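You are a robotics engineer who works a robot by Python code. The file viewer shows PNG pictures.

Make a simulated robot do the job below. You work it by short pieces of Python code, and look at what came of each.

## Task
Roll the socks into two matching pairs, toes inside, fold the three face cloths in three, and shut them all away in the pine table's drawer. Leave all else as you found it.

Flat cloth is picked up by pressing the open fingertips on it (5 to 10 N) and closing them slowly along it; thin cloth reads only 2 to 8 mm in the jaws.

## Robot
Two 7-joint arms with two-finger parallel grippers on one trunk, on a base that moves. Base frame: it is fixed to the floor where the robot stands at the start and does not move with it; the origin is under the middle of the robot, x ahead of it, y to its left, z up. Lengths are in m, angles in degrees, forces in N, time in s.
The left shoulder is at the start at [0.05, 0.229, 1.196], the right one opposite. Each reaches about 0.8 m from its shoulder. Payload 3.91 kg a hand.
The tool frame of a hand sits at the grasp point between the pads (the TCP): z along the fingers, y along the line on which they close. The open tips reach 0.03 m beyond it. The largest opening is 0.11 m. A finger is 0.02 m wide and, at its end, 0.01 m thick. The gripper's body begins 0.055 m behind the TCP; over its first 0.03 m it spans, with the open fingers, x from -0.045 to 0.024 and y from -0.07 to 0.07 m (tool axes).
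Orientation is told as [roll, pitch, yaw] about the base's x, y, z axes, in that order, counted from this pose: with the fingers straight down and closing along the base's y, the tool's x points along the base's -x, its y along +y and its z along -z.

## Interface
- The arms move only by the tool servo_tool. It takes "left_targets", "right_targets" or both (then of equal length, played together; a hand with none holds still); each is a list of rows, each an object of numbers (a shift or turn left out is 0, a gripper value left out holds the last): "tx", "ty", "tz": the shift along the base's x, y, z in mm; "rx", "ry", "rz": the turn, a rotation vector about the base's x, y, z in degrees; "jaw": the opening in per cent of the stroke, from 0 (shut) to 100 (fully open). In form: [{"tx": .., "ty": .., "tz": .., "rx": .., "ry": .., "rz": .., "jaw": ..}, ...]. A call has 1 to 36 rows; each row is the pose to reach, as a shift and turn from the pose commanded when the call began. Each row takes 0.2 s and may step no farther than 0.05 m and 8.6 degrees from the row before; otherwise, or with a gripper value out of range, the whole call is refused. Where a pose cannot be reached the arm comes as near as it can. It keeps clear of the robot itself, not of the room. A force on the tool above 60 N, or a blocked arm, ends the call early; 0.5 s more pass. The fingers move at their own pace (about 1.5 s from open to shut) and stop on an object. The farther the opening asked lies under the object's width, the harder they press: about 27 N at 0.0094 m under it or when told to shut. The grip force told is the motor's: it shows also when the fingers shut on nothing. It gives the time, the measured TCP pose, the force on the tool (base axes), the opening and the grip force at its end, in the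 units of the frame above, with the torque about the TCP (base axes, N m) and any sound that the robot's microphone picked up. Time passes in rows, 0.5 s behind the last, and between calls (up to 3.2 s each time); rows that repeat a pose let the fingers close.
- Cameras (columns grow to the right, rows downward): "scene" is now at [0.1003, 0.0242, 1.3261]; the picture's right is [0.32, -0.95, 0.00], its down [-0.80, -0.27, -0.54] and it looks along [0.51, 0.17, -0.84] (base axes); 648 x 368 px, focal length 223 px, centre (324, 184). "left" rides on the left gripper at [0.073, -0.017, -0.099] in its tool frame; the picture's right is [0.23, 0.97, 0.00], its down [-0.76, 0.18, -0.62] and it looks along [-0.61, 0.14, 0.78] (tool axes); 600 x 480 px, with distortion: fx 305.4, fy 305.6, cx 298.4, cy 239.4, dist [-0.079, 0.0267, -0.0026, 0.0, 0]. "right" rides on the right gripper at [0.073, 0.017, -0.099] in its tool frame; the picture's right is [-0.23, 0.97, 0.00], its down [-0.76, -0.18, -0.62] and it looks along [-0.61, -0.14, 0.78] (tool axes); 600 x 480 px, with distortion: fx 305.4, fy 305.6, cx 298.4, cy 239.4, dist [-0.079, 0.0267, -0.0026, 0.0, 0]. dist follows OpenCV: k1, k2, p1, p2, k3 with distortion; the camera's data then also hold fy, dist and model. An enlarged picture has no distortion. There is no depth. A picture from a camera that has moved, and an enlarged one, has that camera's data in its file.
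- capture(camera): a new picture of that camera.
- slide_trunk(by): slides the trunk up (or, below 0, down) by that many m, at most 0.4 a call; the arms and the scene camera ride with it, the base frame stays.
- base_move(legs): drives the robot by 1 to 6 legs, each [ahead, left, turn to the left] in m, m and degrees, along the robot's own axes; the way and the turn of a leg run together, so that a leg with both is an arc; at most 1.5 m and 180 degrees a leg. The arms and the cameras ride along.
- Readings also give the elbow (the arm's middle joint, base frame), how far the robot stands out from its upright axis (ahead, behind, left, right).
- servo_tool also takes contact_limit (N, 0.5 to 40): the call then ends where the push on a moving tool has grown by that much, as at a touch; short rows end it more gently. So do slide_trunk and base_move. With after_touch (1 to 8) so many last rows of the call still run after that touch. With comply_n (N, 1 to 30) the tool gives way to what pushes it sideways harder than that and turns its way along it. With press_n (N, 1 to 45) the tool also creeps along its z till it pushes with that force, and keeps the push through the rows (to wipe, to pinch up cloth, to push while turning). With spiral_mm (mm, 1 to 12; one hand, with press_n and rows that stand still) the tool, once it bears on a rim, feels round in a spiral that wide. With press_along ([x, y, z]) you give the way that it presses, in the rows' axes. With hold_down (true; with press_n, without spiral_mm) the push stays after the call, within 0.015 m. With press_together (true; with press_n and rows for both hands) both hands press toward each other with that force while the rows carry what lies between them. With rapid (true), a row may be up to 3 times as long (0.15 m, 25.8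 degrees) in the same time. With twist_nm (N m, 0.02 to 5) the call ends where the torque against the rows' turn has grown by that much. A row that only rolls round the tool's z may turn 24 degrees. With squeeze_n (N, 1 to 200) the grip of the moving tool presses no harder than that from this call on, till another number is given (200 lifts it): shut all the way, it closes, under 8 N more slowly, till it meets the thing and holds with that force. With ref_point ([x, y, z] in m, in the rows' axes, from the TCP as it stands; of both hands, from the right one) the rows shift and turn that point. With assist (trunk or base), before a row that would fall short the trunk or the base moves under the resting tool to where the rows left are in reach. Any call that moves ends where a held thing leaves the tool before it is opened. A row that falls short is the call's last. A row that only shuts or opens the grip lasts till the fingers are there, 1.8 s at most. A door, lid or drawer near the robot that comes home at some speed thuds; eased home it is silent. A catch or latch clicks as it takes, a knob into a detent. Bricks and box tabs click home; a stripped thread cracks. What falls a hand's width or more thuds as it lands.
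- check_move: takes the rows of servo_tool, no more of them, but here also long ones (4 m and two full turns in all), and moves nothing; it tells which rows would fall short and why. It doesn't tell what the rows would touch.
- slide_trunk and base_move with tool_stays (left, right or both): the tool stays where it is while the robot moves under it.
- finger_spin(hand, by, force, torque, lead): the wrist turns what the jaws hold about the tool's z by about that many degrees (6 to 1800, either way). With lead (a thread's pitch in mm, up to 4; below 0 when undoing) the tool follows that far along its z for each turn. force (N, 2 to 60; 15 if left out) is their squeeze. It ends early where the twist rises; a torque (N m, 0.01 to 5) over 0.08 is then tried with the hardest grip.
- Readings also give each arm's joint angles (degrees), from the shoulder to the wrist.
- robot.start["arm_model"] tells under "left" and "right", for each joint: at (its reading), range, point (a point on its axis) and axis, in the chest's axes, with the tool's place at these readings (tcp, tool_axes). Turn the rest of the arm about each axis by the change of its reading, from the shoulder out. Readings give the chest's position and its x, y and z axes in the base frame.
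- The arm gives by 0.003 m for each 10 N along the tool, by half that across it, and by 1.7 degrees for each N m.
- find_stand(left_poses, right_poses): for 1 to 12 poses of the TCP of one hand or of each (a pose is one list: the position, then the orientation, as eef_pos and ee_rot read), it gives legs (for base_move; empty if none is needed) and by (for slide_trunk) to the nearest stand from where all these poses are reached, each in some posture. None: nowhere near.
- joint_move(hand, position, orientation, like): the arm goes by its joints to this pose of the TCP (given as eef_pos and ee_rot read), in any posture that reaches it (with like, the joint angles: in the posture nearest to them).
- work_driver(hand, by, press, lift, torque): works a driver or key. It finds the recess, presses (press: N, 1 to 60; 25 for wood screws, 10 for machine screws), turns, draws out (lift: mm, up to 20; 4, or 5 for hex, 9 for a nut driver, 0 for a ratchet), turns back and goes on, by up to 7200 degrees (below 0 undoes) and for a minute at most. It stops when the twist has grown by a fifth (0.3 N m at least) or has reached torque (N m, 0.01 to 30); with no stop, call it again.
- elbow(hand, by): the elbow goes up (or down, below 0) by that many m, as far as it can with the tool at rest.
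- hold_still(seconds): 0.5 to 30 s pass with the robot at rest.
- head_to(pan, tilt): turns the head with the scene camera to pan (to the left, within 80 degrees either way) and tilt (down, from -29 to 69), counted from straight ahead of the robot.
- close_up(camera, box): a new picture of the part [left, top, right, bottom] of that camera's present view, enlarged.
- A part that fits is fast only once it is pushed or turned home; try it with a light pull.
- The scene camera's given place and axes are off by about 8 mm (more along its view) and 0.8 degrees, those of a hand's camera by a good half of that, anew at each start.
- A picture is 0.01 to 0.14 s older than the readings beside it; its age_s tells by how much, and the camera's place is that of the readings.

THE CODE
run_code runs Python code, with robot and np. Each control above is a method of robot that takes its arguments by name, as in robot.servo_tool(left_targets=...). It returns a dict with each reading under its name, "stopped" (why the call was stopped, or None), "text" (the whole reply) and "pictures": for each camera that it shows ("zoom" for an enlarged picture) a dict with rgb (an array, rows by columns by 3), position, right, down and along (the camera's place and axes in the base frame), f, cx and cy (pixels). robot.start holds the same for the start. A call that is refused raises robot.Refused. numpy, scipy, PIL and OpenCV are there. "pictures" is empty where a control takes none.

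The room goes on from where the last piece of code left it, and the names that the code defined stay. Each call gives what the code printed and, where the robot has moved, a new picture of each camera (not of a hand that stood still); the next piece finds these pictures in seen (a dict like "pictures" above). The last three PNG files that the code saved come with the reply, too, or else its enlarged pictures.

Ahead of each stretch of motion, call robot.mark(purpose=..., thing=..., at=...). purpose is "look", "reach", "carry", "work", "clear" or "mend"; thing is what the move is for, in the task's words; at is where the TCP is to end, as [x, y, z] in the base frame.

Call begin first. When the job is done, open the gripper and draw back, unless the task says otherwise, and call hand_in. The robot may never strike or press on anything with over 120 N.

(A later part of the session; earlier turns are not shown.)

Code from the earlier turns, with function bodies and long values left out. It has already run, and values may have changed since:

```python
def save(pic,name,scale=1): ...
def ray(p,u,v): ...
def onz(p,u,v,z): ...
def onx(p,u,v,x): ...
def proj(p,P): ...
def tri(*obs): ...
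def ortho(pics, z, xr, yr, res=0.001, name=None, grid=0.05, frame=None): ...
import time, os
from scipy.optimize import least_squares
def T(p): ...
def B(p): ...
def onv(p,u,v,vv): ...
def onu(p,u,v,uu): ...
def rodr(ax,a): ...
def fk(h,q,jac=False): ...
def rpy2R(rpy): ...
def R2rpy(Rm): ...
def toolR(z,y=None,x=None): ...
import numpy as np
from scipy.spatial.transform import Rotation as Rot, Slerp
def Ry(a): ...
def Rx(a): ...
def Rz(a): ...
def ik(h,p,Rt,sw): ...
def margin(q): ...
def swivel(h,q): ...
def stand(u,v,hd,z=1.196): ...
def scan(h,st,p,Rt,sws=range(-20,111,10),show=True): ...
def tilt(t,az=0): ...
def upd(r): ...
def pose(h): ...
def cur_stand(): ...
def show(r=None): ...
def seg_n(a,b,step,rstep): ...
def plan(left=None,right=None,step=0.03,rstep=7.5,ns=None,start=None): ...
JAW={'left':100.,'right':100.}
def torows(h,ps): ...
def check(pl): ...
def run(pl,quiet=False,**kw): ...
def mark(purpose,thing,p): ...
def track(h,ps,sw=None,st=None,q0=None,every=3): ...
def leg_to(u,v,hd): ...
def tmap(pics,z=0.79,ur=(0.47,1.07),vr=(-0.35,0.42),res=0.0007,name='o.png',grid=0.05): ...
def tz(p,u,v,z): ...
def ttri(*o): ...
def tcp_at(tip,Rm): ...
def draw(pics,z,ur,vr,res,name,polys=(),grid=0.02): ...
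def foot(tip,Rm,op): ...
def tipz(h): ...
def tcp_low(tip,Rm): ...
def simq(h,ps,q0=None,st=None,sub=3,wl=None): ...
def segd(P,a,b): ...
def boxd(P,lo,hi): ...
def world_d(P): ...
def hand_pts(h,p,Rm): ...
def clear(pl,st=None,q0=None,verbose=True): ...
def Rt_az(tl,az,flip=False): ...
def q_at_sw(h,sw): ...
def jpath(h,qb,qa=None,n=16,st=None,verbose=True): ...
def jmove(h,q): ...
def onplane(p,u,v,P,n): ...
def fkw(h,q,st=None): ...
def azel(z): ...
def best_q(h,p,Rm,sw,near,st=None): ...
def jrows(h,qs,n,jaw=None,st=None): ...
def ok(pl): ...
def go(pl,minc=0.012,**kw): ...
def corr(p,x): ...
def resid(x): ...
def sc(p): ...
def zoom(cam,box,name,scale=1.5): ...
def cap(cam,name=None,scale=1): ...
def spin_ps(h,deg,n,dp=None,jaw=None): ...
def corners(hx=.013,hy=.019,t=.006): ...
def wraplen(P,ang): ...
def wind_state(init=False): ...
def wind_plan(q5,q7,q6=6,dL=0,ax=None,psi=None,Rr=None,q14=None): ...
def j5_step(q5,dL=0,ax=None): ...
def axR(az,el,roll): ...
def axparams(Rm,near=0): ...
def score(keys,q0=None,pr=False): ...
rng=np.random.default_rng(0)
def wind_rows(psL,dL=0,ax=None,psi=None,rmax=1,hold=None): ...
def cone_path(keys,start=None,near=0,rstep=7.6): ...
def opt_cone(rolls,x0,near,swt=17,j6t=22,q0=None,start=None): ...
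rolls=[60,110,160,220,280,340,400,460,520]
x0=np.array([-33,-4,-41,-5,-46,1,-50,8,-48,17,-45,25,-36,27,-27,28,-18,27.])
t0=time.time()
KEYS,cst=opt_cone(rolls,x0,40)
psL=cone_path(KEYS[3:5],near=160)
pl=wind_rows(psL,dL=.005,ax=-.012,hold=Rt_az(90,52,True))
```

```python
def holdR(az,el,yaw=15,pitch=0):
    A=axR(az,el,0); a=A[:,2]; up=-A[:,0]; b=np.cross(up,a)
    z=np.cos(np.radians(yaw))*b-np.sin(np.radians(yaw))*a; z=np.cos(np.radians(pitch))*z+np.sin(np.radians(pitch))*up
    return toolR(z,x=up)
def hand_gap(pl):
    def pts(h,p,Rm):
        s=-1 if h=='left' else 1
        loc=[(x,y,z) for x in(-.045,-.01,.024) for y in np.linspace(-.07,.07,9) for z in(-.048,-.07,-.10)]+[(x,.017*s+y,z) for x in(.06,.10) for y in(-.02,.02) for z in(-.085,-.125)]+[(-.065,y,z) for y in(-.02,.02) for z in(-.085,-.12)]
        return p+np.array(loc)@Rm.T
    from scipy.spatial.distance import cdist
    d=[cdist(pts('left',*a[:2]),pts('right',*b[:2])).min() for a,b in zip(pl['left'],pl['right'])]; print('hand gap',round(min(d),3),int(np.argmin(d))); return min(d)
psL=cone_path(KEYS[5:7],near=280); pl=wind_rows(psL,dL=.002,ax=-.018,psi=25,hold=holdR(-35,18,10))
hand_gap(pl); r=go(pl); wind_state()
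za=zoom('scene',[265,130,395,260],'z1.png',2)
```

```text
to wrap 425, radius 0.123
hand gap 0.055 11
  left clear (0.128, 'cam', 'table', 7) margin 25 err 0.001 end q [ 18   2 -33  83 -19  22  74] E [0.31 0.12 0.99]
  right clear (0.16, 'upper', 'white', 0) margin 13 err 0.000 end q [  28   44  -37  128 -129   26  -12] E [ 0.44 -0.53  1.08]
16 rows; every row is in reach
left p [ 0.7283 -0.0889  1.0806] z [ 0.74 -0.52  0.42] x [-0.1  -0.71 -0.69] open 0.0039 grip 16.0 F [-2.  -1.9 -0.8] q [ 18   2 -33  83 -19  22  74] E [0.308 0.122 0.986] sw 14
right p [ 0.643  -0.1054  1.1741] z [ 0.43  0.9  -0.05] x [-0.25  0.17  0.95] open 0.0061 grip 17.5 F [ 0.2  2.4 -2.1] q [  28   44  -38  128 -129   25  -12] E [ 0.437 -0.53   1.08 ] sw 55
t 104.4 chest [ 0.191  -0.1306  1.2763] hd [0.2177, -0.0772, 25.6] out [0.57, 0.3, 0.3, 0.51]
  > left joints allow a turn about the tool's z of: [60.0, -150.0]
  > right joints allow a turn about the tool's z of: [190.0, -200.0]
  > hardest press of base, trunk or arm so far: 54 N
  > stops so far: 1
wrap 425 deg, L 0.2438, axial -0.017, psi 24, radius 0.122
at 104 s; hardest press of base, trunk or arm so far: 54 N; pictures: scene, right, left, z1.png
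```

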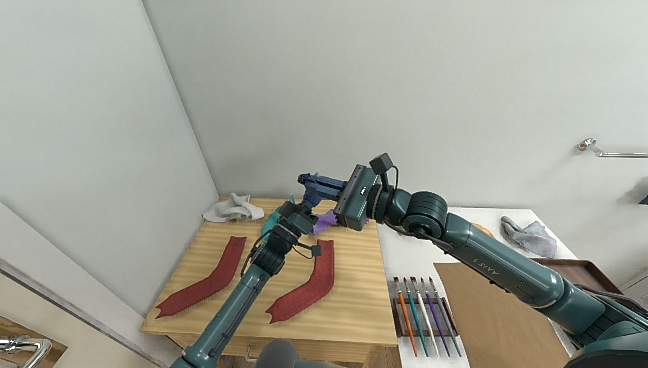

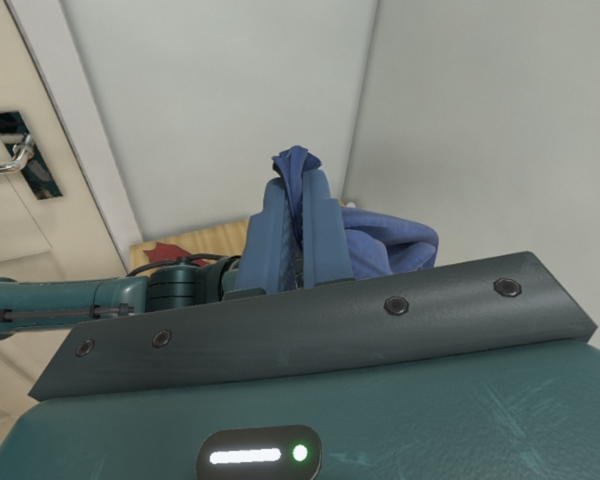

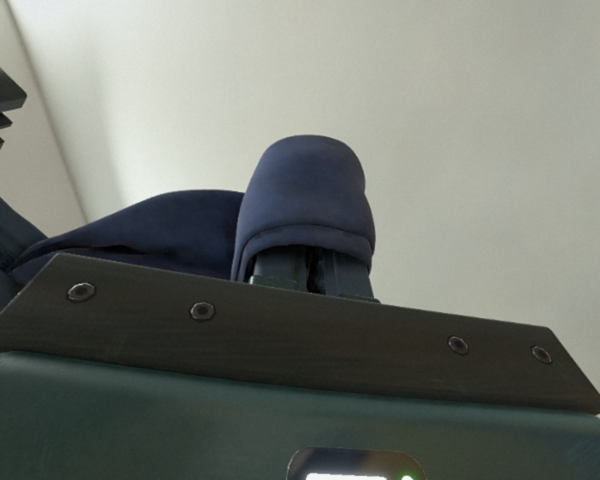

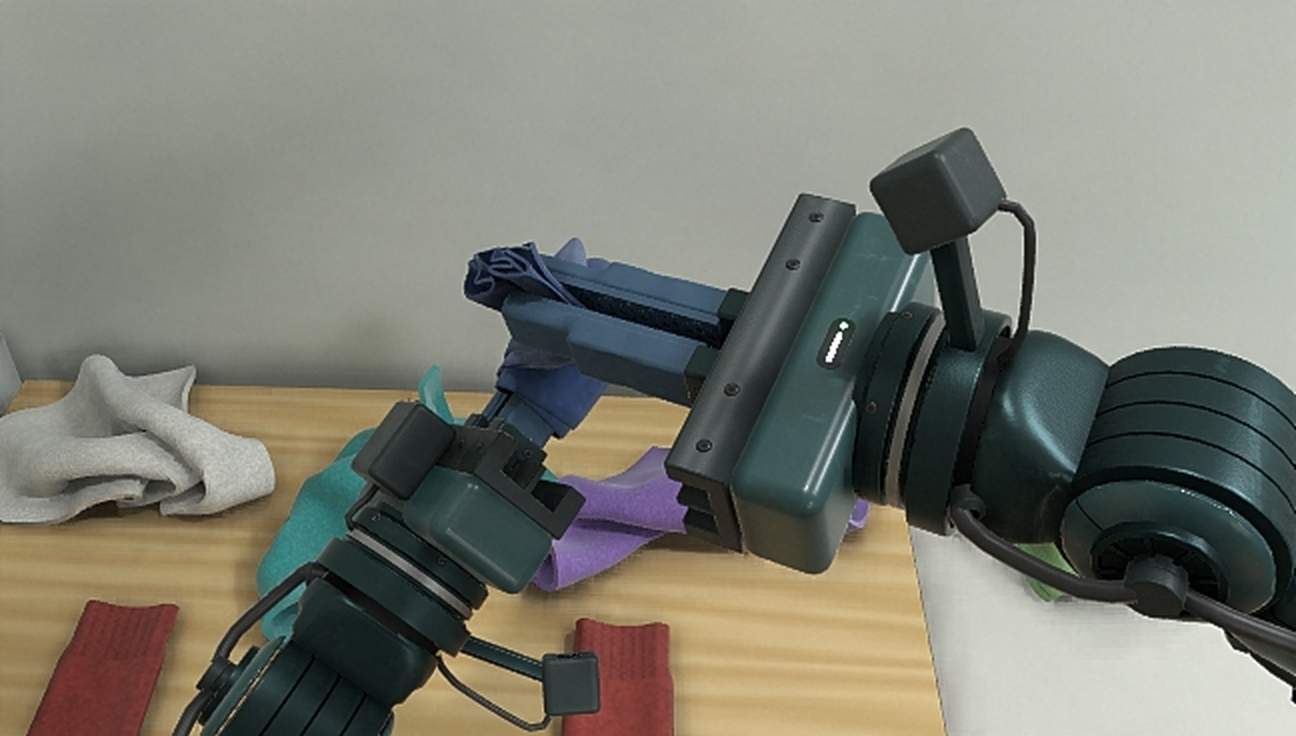

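```python
for roll,psi,yaw,pitch in ((440,125,25,10),(455,110,25,0)):
    psL=cone_path([(-31,24,(400+roll)/2),(-28,22,roll)],near=400,rstep=3); pl=wind_rows(psL,dL=0.0,ax=-.008,psi=psi,hold=holdR(-28,20,yaw,pitch))
    hand_gap(pl); clear(pl); check(pl)
zr=zoom('right',[250,130,470,306],'z1.png',1.5); zl=zoom('left',[100,100,420,356],'z2.png',1.5)
```

```text
to wrap 565, radius 0.049
hand gap 0.051 13
  left clear (0.136, 'upper', 'lever', 13) margin 25 err 0.000 end q [ 18   3 -34  83  -3  16  96] E [0.31 0.13 0.99]
  right clear (0.175, 'body', 'table', 13) margin 17 err 0.009 end q [  79   39 -119   77 -143  -52   21] E [ 0.55 -0.48  1.22]
14 rows; every row is in reach
to wrap 565, radius 0.049
hand gap 0.05 19
  left clear (0.129, 'upper', 'lever', 19) margin 25 err 0.000 end q [ 19   4 -36  83   4  16 106] E [0.31 0.13 0.99]
  right clear (0.197, 'body', 'table', 19) margin 17 err 0.000 end q [ 34  37 -41  88 -57  47 -95] E [ 0.46 -0.49  1.07]
20 rows; every row is in reach
at 104 s; hardest press of base, trunk or arm so far: 54 N; pictures: scene, z1.png, z2.png
```

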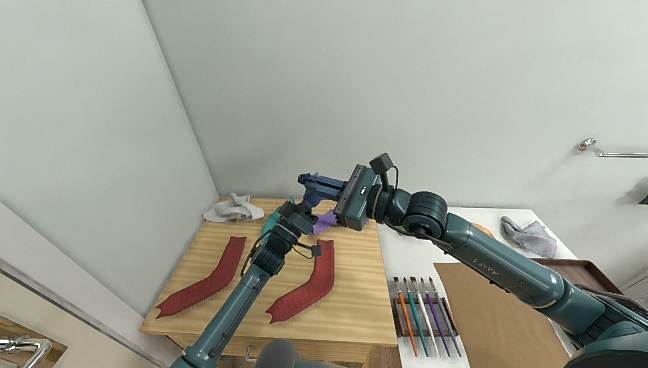

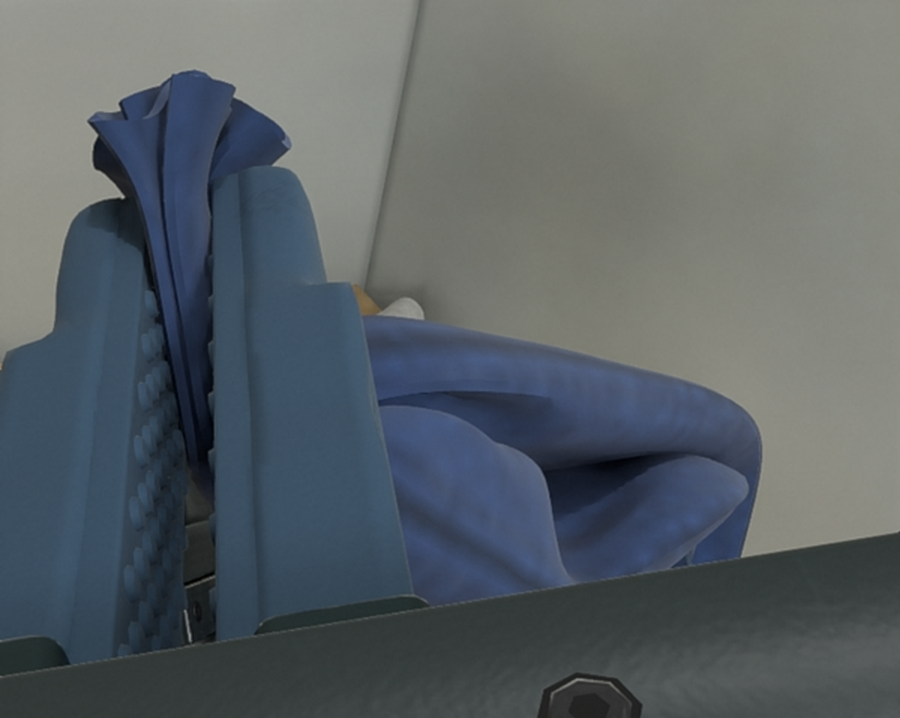

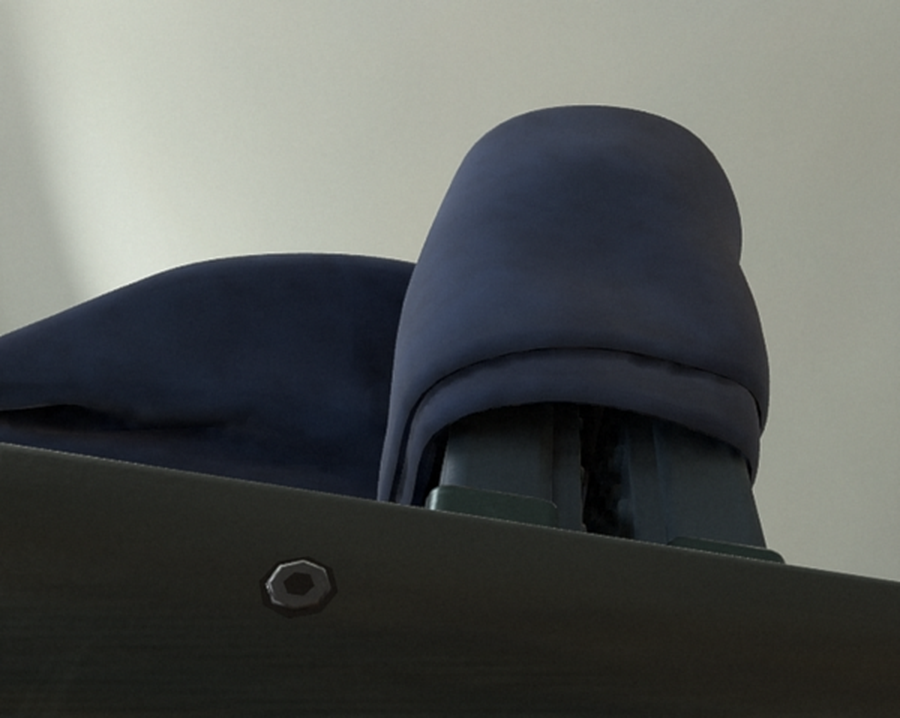

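```python
psL=cone_path([(-31,24,428),(-28,22,455)],near=400,rstep=3); pl=wind_rows(psL,dL=-0.001,ax=-.003,psi=102,hold=holdR(-28,20,24,0))
hand_gap(pl); r=go(pl,contact_limit=7); wind_state()
za=zoom('scene',[275,140,385,240],'z1.png',2)
```

```text
to wrap 557, radius 0.053
hand gap 0.056 18
  left clear (0.129, 'upper', 'lever', 18) margin 25 err 0.000 end q [ 19   4 -36  83   4  16 106] E [0.31 0.13 0.99]
  right clear (0.204, 'body', 'table', 18) margin 17 err 0.000 end q [ 34  39 -40  89 -57  46 -94] E [ 0.46 -0.5   1.08]
19 rows; every row is in reach
STOPPED: stopped in row 13 (left hand): the force on the tool changed by as much as was asked; the commanded pose now lies on the row's line, as far along as the tool got
left p [ 0.7363 -0.0821  1.0714] z [ 0.79 -0.47  0.4 ] x [-0.38 -0.88 -0.28] open 0.0039 grip 16.1 F [-2.4 -5.3 -3.4] q [ 18   2 -35  82  -5  19  91] E [0.311 0.126 0.987] sw 15
right p [ 0.678  -0.147   1.1004] z [ 0.23  0.97 -0.1 ] x [-0.29  0.16  0.94] open 0.0061 grip 16.4 F [1.2 5.3 1.1] q [ 28  49 -41 109 -58  29 -85] E [ 0.431 -0.551  1.097] sw 63
t 109.4 chest [ 0.191  -0.1305  1.2763] hd [0.2177, -0.0772, 25.6] out [0.58, 0.3, 0.3, 0.53]
  > left joints allow a turn about the tool's z of: [80.0, -130.0]
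  > right joints allow a turn about the tool's z of: [360.0, -100.0]
  > hardest press of base, trunk or arm so far: 54 N
  > stops so far: 1
  > stopped in row 13 (left hand): the force on the tool changed by as much as was asked; the commanded pose now lies on the row's line, as far along as the tool got
wrap 498 deg, L 0.2381, axial -0.008, psi 65, radius 0.081
at 110 s; hardest press of base, trunk or arm so far: 54 N; pictures: scene, right, left, z1.png
```

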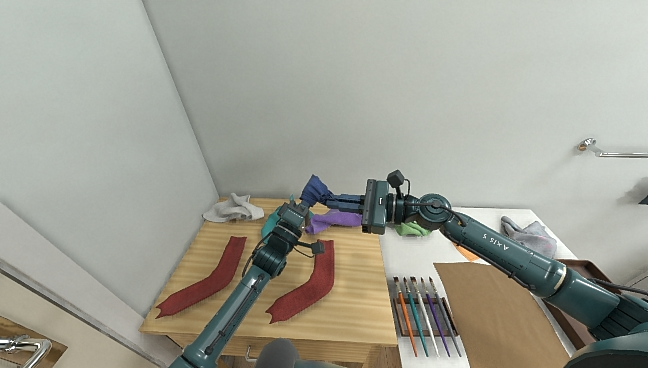

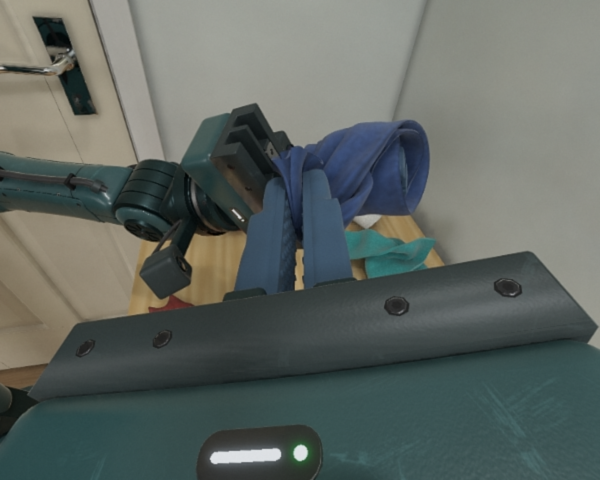

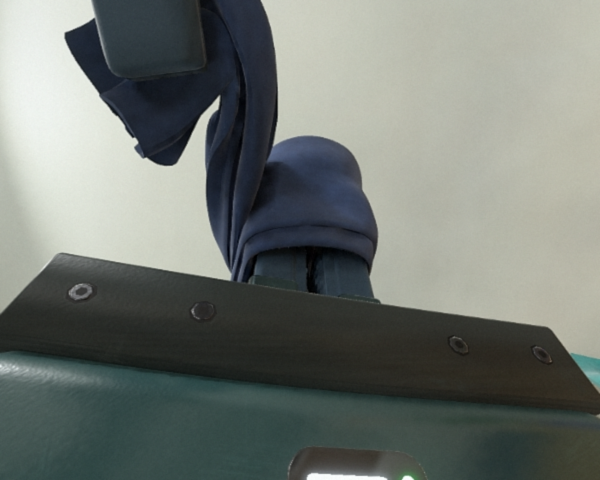

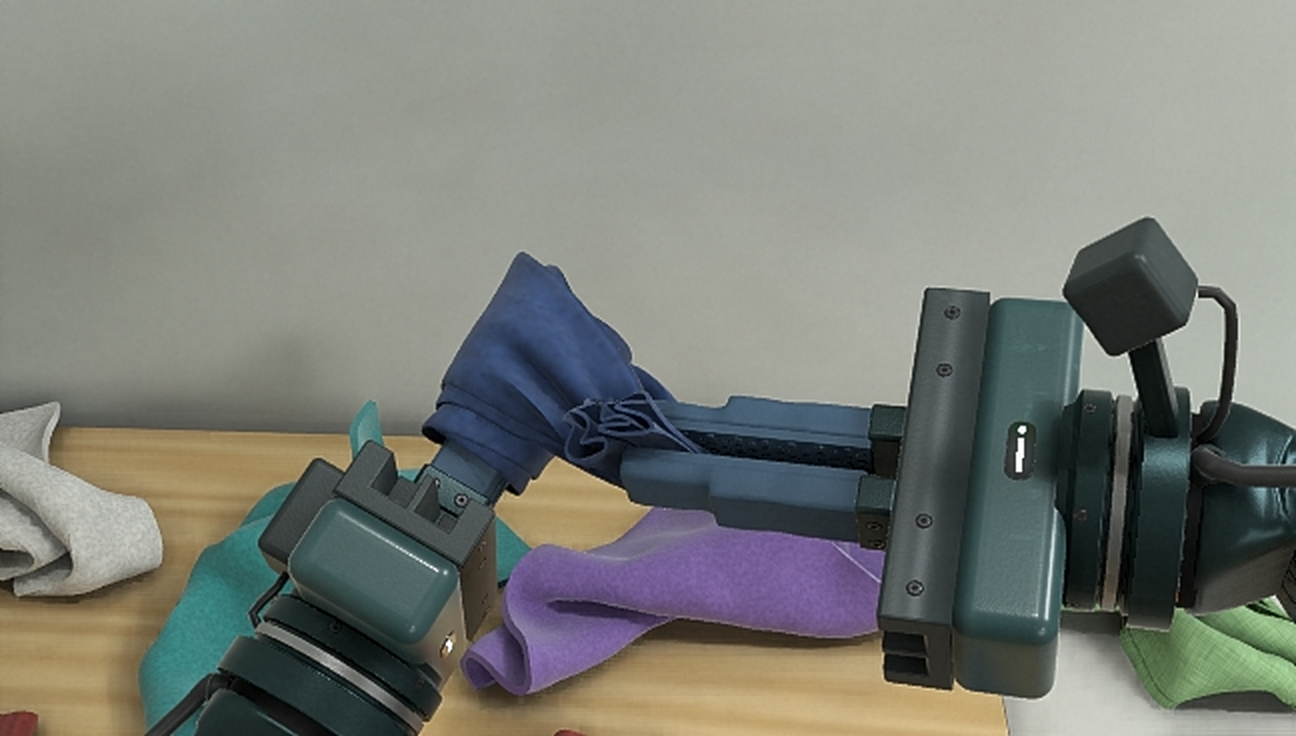

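```python
print(axparams(pose('left')[1],430))
psL=cone_path([(-27,22,468)],near=430,rstep=4); pl=wind_rows(psL,dL=-0.008,ax=0.0,psi=76,hold=holdR(-28,20,22,5))
hand_gap(pl); r=go(pl,contact_limit=7); wind_state()
za=zoom('scene',[275,140,385,240],'z1.png',2)
```

```text
(np.float64(-30.5123232618483), np.float64(23.6579161439392), np.float64(432.2665280616084))
to wrap 544, radius 0.046
hand gap 0.052 5
  left clear (0.129, 'upper', 'lever', 8) margin 26 err 0.000 end q [ 19   4 -37  82  10  17 112] E [0.31 0.13 0.99]
  right clear (0.207, 'upper', 'white', 8) margin 37 err 0.000 end q [ 33  37 -39  89 -52  45 -98] E [ 0.46 -0.49  1.07]
9 rows; every row is in reach
left p [ 0.7441 -0.0722  1.0636] z [ 0.83 -0.42  0.37] x [-0.53 -0.8   0.28] open 0.0037 grip 15.6 F [ 1.9 -4.2 -8.1] q [ 19   4 -37  82  11  17 112] E [0.314 0.134 0.989] sw 18
right p [ 0.7167 -0.1238  1.0796] z [ 0.09  1.   -0.05] x [-0.31  0.07  0.95] open 0.0061 grip 17.4 F [-3.8  3.8  5.6] q [ 33  37 -39  90 -52  46 -98] E [ 0.46  -0.494  1.07 ] sw 53
t 112.1 chest [ 0.1911 -0.1304  1.2763] hd [0.2177, -0.0772, 25.6] out [0.59, 0.3, 0.31, 0.48]
  > left joints allow a turn about the tool's z of: [100.0, -100.0]
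  > right joints allow a turn about the tool's z of: [340.0, -80.0]
  > hardest press of base, trunk or arm so far: 54 N
  > stops so far: 1
wrap 539 deg, L 0.2306, axial 0.000, psi 71, radius 0.050
at 112 s; hardest press of base, trunk or arm so far: 54 N; pictures: scene, right, left, z1.png
```

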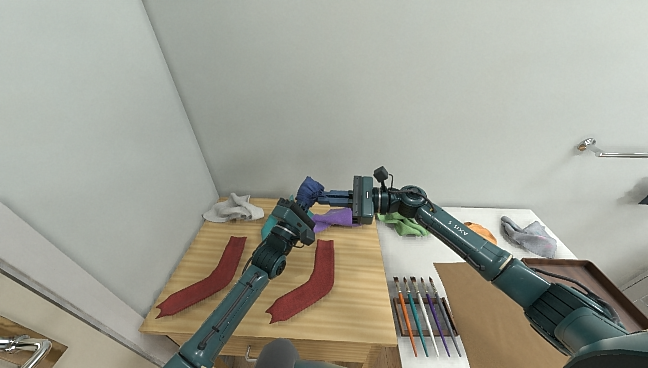

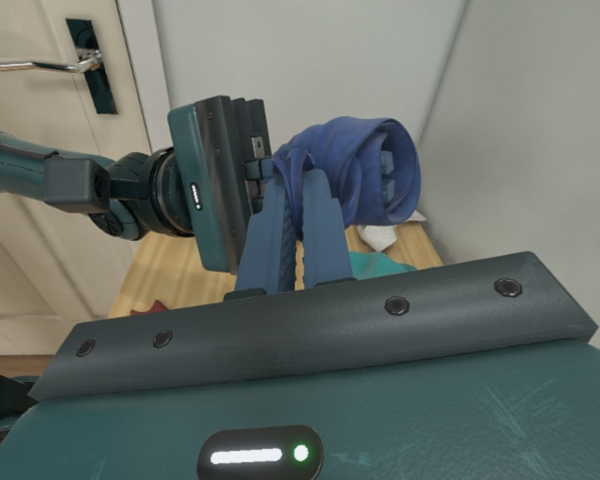

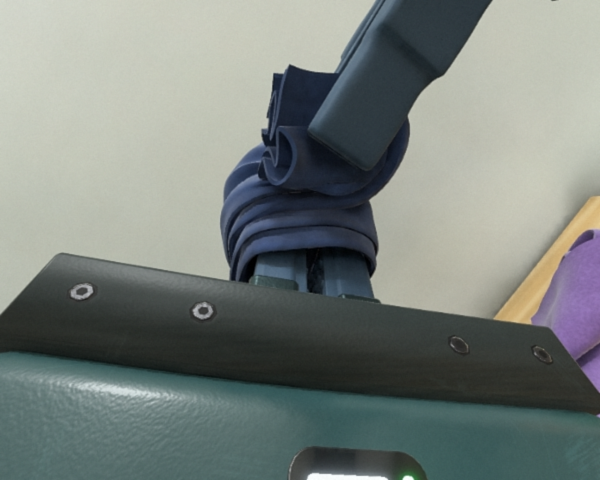

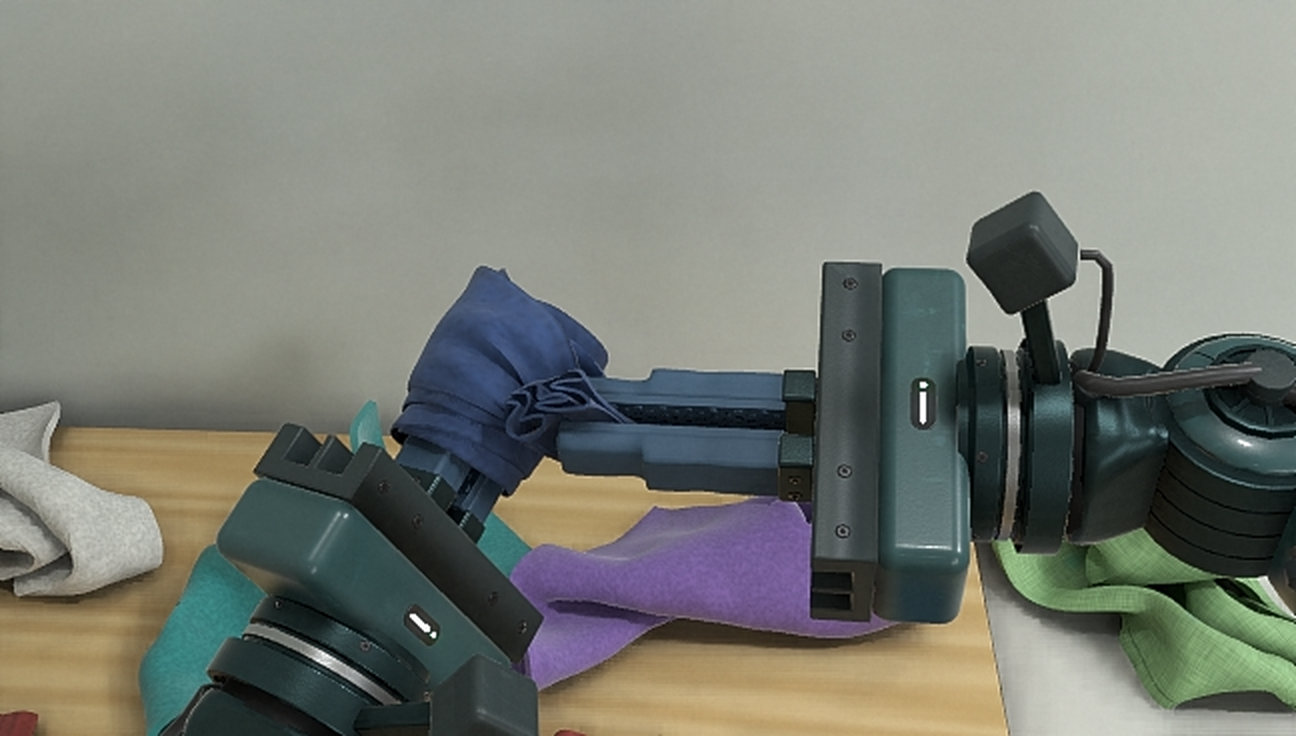

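```python
pR,RmR=pose('right')
mark('clear','blue socks',pR-.05*RmR[:,2])
r=go(plan(right=[(None,None,45),(pR-.05*RmR[:,2],None,75)],ns=[2,4]))
za=zoom('scene',[275,140,385,240],'z1.png',2)
```

```text
right clear (0.208, 'upper', 'white', 0) margin 53 err 0.000 end q [  29   42  -34   91  -48   50 -100] E [ 0.44 -0.52  1.08]
6 rows; every row is in reach
left p [ 0.7436 -0.0719  1.0687] z [ 0.82 -0.42  0.38] x [-0.54 -0.79  0.28] open 0.0037 grip 15.9 F [-0.5 -1.6 -2.3] q [ 19   4 -37  82  11  17 112] E [0.314 0.135 0.989] sw 18
right p [ 0.713  -0.1753  1.0777] z [ 0.09  0.99 -0.06] x [-0.31  0.08  0.95] open 0.0829 grip 0.0 F [-1.   1.2 -0.6] q [  29   43  -34   91  -48   50 -100] E [ 0.441 -0.524  1.078] sw 57
t 120.1 chest [ 0.191  -0.1303  1.2763] hd [0.2177, -0.0772, 25.6] out [0.59, 0.3, 0.31, 0.5]
  > right joints allow a turn about the tool's z of: [340.0, -80.0]
  > hardest press of base, trunk or arm so far: 54 N
  > stops so far: 1
at 120 s; hardest press of base, trunk or arm so far: 54 N; pictures: scene, right, left, z1.png
```

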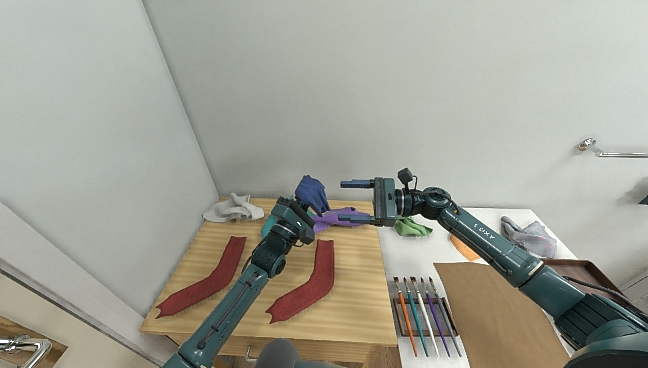

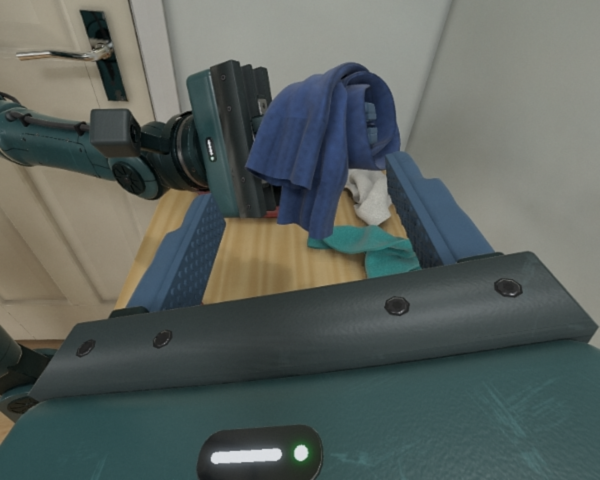

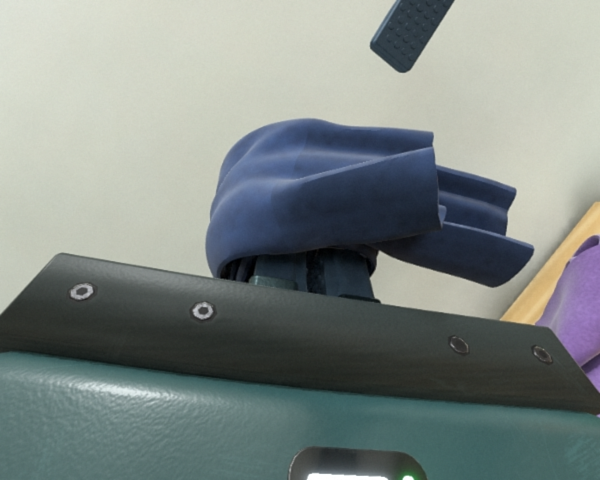

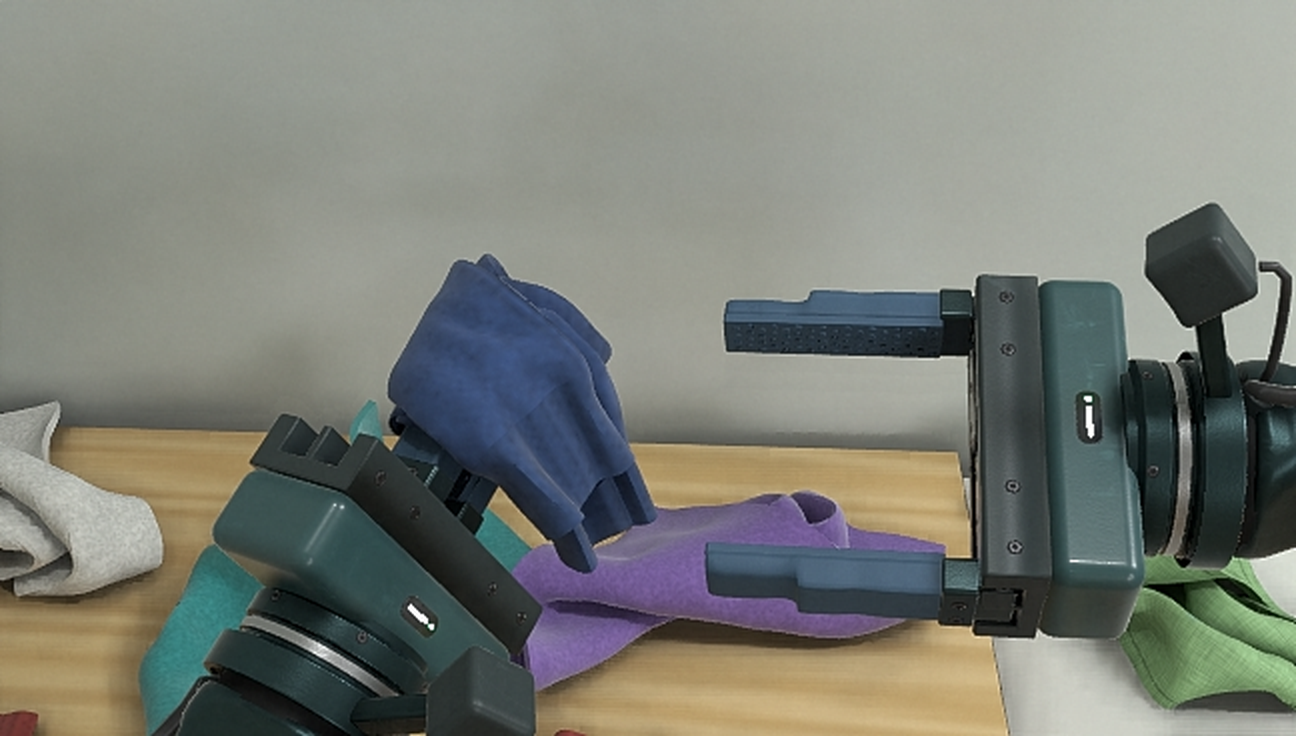

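```python
Lp=cap('left'); Rp=seen['right']; pL,RmL=pose('left')
def inL(X): return RmL.T@(np.array(X)-pL)
for nm,uv in dict(top=(207,245),bottom=(378,255)).items(): print(nm,inL(onplane(Lp,*uv,pL-.018*RmL[:,2],RmL[:,2])))
zr=zoom('right',[220,50,430,250],'z1.png',1.5); zl=zoom('left',[190,90,560,310],'z2.png',1.5)
for nm,a_,b_ in (('inner cuff, body side',(497,287),(277,222)),('inner cuff far',(515,187),(327,238)),('outer cuff body side',(441,227),(247,170)),('outer far',(433,131),(311,190))):
    X,e=ttri((Lp,*a_),(Rp,*b_)); print(nm,inL(X),e)
```

```text
top [ 0.002  -0.0326 -0.018 ]
bottom [ 0.011   0.0268 -0.018 ]
inner cuff, body side [ 0.0234  0.0511 -0.0392] 0.0032
inner cuff far [0.0376 0.0637 0.0003] 0.0094
outer cuff body side [ 0.0427  0.0142 -0.0454] 0.0071
outer far [0.0498 0.0285 0.0028] 0.0061
at 121 s; hardest press of base, trunk or arm so far: 54 N; pictures: z1.png, z2.png
```

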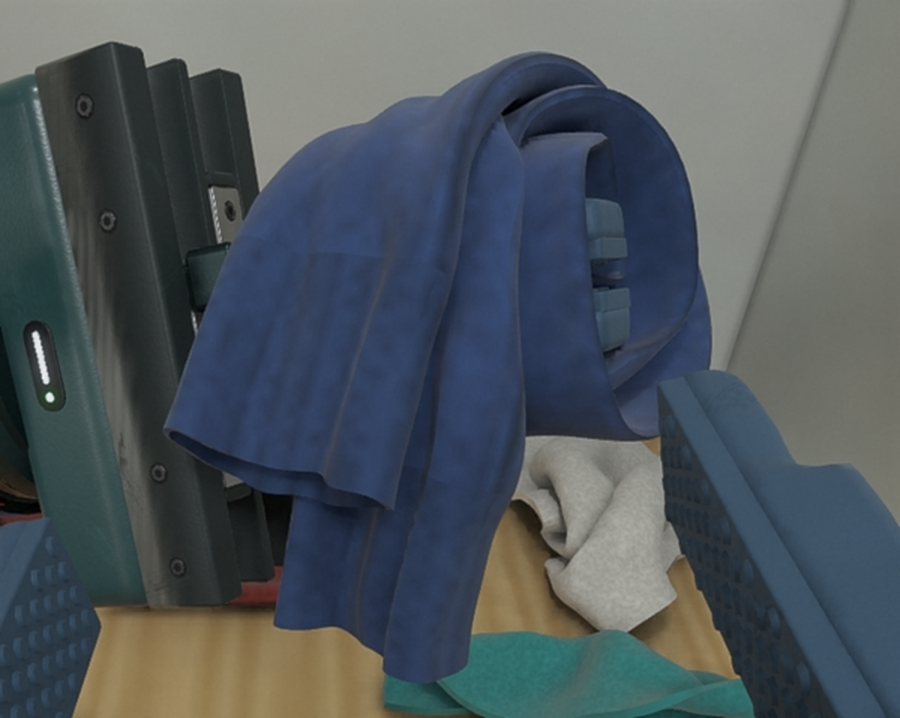

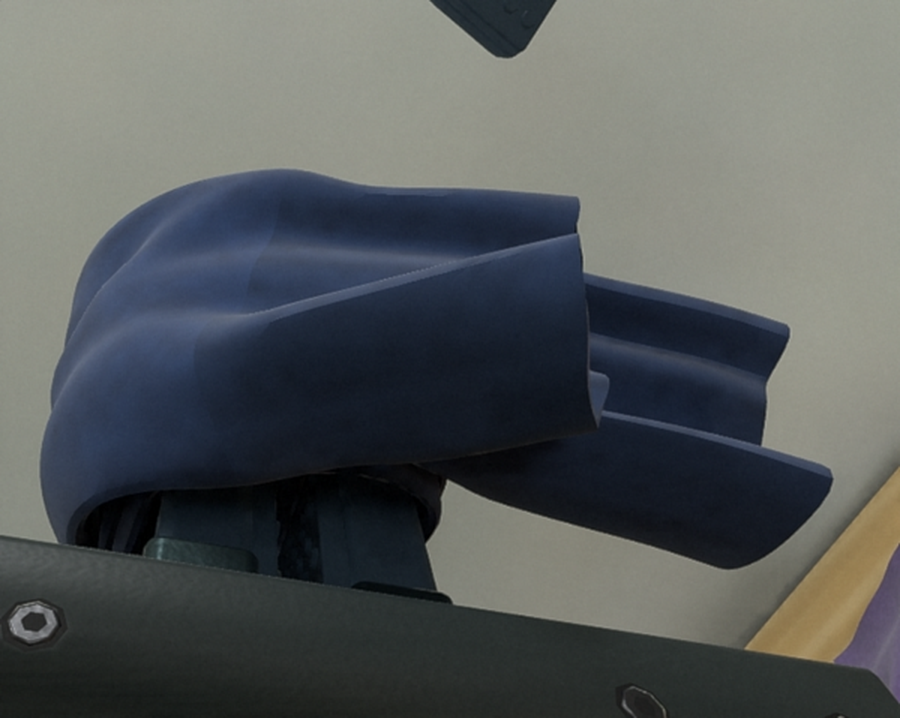

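```python
AZ,EL,RO=-27,4,465
RW=axR(AZ,EL,RO); pW=np.array([.70,-.075,.945])
def gripR(AZ,EL,lean=10,pitch=3):
    A=axR(AZ,EL,0); a=A[:,2]; up=-A[:,0]; b=np.cross(up,a)
    z=-up*np.cos(np.radians(pitch))+b*np.sin(np.radians(pitch)); z=z*np.cos(np.radians(lean))-a*np.sin(np.radians(lean))
    return toolR(z,x=a),a,up,b
RG,av,upv,bv=gripR(AZ,EL)
cen=pW+RW@[.008,0,.008]
pG=cen-0.008*RG[:,2]
pR,RmR=pose('right'); pL,RmL=pose('left')
Rmid=Rot.from_rotvec(Rot.from_matrix(RG@RmR.T).as_rotvec()*.55).as_matrix()@RmR
pl=plan(left=[((pL+pW)/2,axR(AZ,13,RO)),(pW,RW)],right=[([.715,-.185,1.07],Rmid,90),(pG-.085*RG[:,2],RG,90)])
hand_gap(pl); w,res=clear(pl); check(pl)
for h in res:
    for o in res[h][::3]: print(h,np.round(o[0]).astype(int))
print(RW.T@RG)
```

```text
hand gap 0.073 15
  left clear (0.059, 'body', 'table', 19) margin 27 err 0.000 end q [ 10   7 -38  82   9   8 108] E [0.26 0.14 0.97]
  right clear (0.222, 'body', 'table', 0) margin 17 err 0.001 end q [  70   17  -67   77 -107   98   91] E [ 0.57 -0.37  1.18]
20 rows; every row is in reach
left [ 19   4 -37  82  11  17 112]
left [ 17   5 -37  83  10  15 111]
left [ 16   5 -37  83  10  14 110]
left [ 14   6 -38  83   9  13 109]
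left [ 13   6 -38  83   9  11 109]
left [ 12   7 -38  83   9  10 108]
left [ 10   7 -38  82   9   9 108]
right [ 29  46 -36  95 -51  43 -91]
right [ 39  57 -53 106 -66  22 -53]
right [  53   60  -68  114 -113   25   16]
right [  55   55  -64  116 -123   47   43]
right [  61   45  -65  111 -122   68   62]
right [  66   33  -66  100 -117   84   77]
right [  69   21  -67   83 -110   95   88]
[[-0.0537  0.9511 -0.3043]
 [ 0.1651  0.309   0.9366]
 [ 0.9848  0.     -0.1736]]
at 121 s; hardest press of base, trunk or arm so far: 54 N; pictures: scene
```

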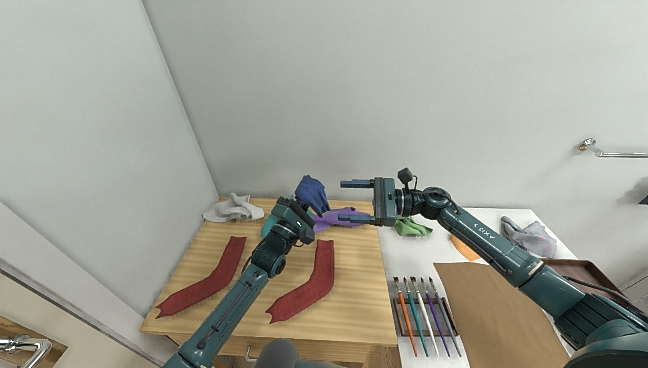

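```python
mark('reach','blue socks',pG)
r=go(pl)
za=zoom('scene',[255,190,395,290],'z1.png',2)
```

```text
left clear (0.059, 'body', 'table', 19) margin 27 err 0.000 end q [ 10   7 -38  82   9   8 108] E [0.26 0.14 0.97]
  right clear (0.222, 'body', 'table', 0) margin 17 err 0.001 end q [  70   17  -67   77 -107   98   91] E [ 0.57 -0.37  1.18]
20 rows; every row is in reach
left p [ 0.6996 -0.0756  0.9452] z [ 0.89 -0.45  0.07] x [-0.45 -0.85  0.26] open 0.0039 grip 15.7 F [-0.4 -2.  -1.9] q [ 10   7 -38  82  10   8 106] E [0.263 0.139 0.974] sw 16
right p [ 0.7096 -0.094   1.0406] z [-0.07  0.09 -0.99] x [ 0.89 -0.44 -0.1 ] open 0.099 grip 0.1 F [-0.2 -0.  -0.5] q [  70   17  -67   76 -107   98   91] E [ 0.575 -0.368  1.181] sw 66
t 125.6 chest [ 0.1909 -0.1306  1.2765] hd [0.2177, -0.0772, 25.6] out [0.6, 0.3, 0.32, 0.37]
  > left joints allow a turn about the tool's z of: [130.0, -110.0]
  > right joints allow a turn about the tool's z of: [80.0, -260.0]
  > hardest press of base, trunk or arm so far: 54 N
  > stops so far: 1
at 126 s; hardest press of base, trunk or arm so far: 54 N; pictures: scene, right, left, z1.png
```

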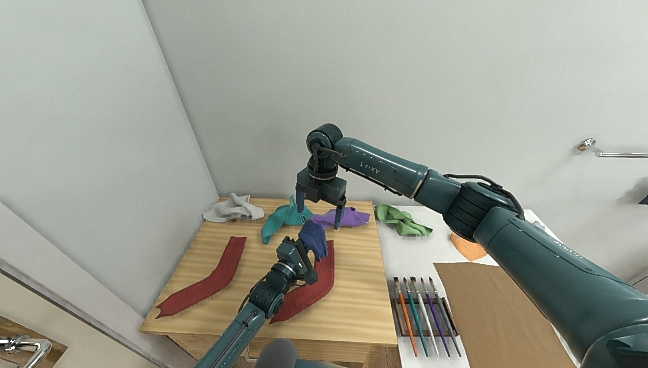

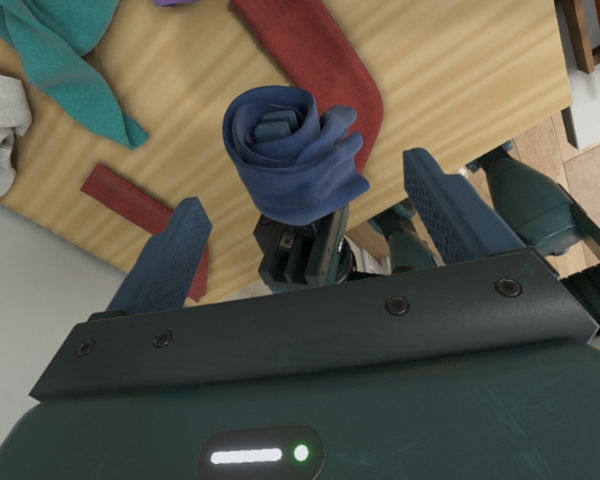

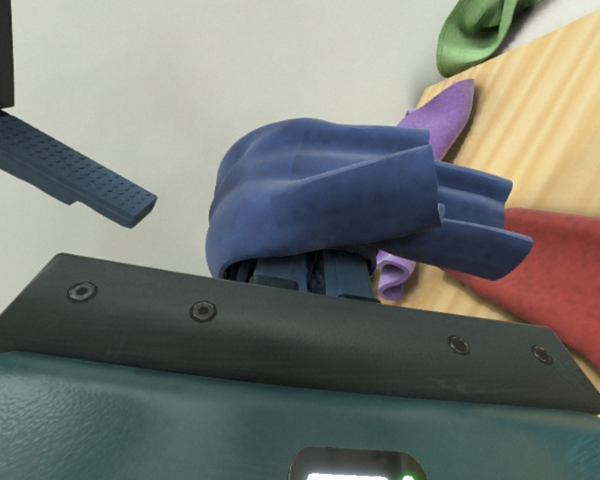

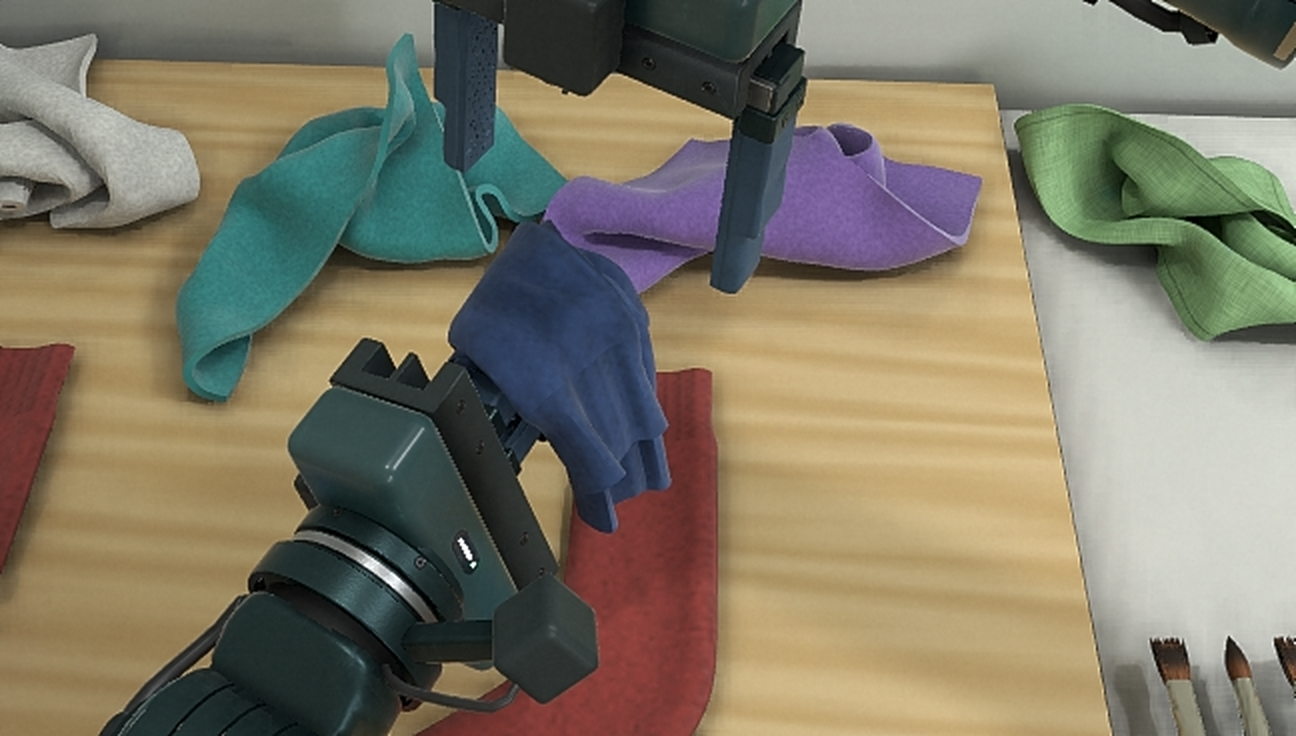

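```python
pL,RmL=pose('left')
cen=pL+RmL@[.005,0,.003]; pG=cen-0.006*RG[:,2]
pl=plan(right=[(pG+RG[:,1]*.004,RG,92),(pG,RG,50),(pG,RG,22)],ns=[5,3,4])
hand_gap({'left':[(pL,RmL,0)]*len(pl['right']),'right':pl['right']})
r=go(pl,squeeze_n=3)
za=zoom('scene',[255,190,395,290],'z1.png',2)
```

```text
hand gap 0.016 7
  right clear (0.2, 'body', 'table', 4) margin 19 err 0.000 end q [  63   15  -72   72 -112   89   89] E [ 0.56 -0.36  1.14]
12 rows; every row is in reach
left p [ 0.6988 -0.0774  0.9458] z [ 0.89 -0.45  0.07] x [-0.45 -0.85  0.26] open 0.0037 grip 16.4 F [-3.3 -5.6 -1.9] q [ 10   7 -38  82  10   8 106] E [0.261 0.139 0.974] sw 16
right p [ 0.7013 -0.0807  0.953 ] z [-0.06  0.1  -0.99] x [ 0.89 -0.45 -0.1 ] open 0.0587 grip 2.6 F [2.2 3.8 0.3] q [  63   15  -72   72 -112   88   90] E [ 0.561 -0.358  1.144] sw 66
t 133.6 chest [ 0.1909 -0.1304  1.2765] hd [0.2177, -0.0772, 25.6] out [0.59, 0.3, 0.32, 0.36]
  > left_mean force: [-1.45, -6.17, -1.89]
  > right_mean force: [1.06, 4.18, 0.12]
  > right joints allow a turn about the tool's z of: [100.0, -260.0]
  > hardest press of base, trunk or arm so far: 54 N
  > stops so far: 1
at 134 s; hardest press of base, trunk or arm so far: 54 N; pictures: scene, right, z1.png
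```

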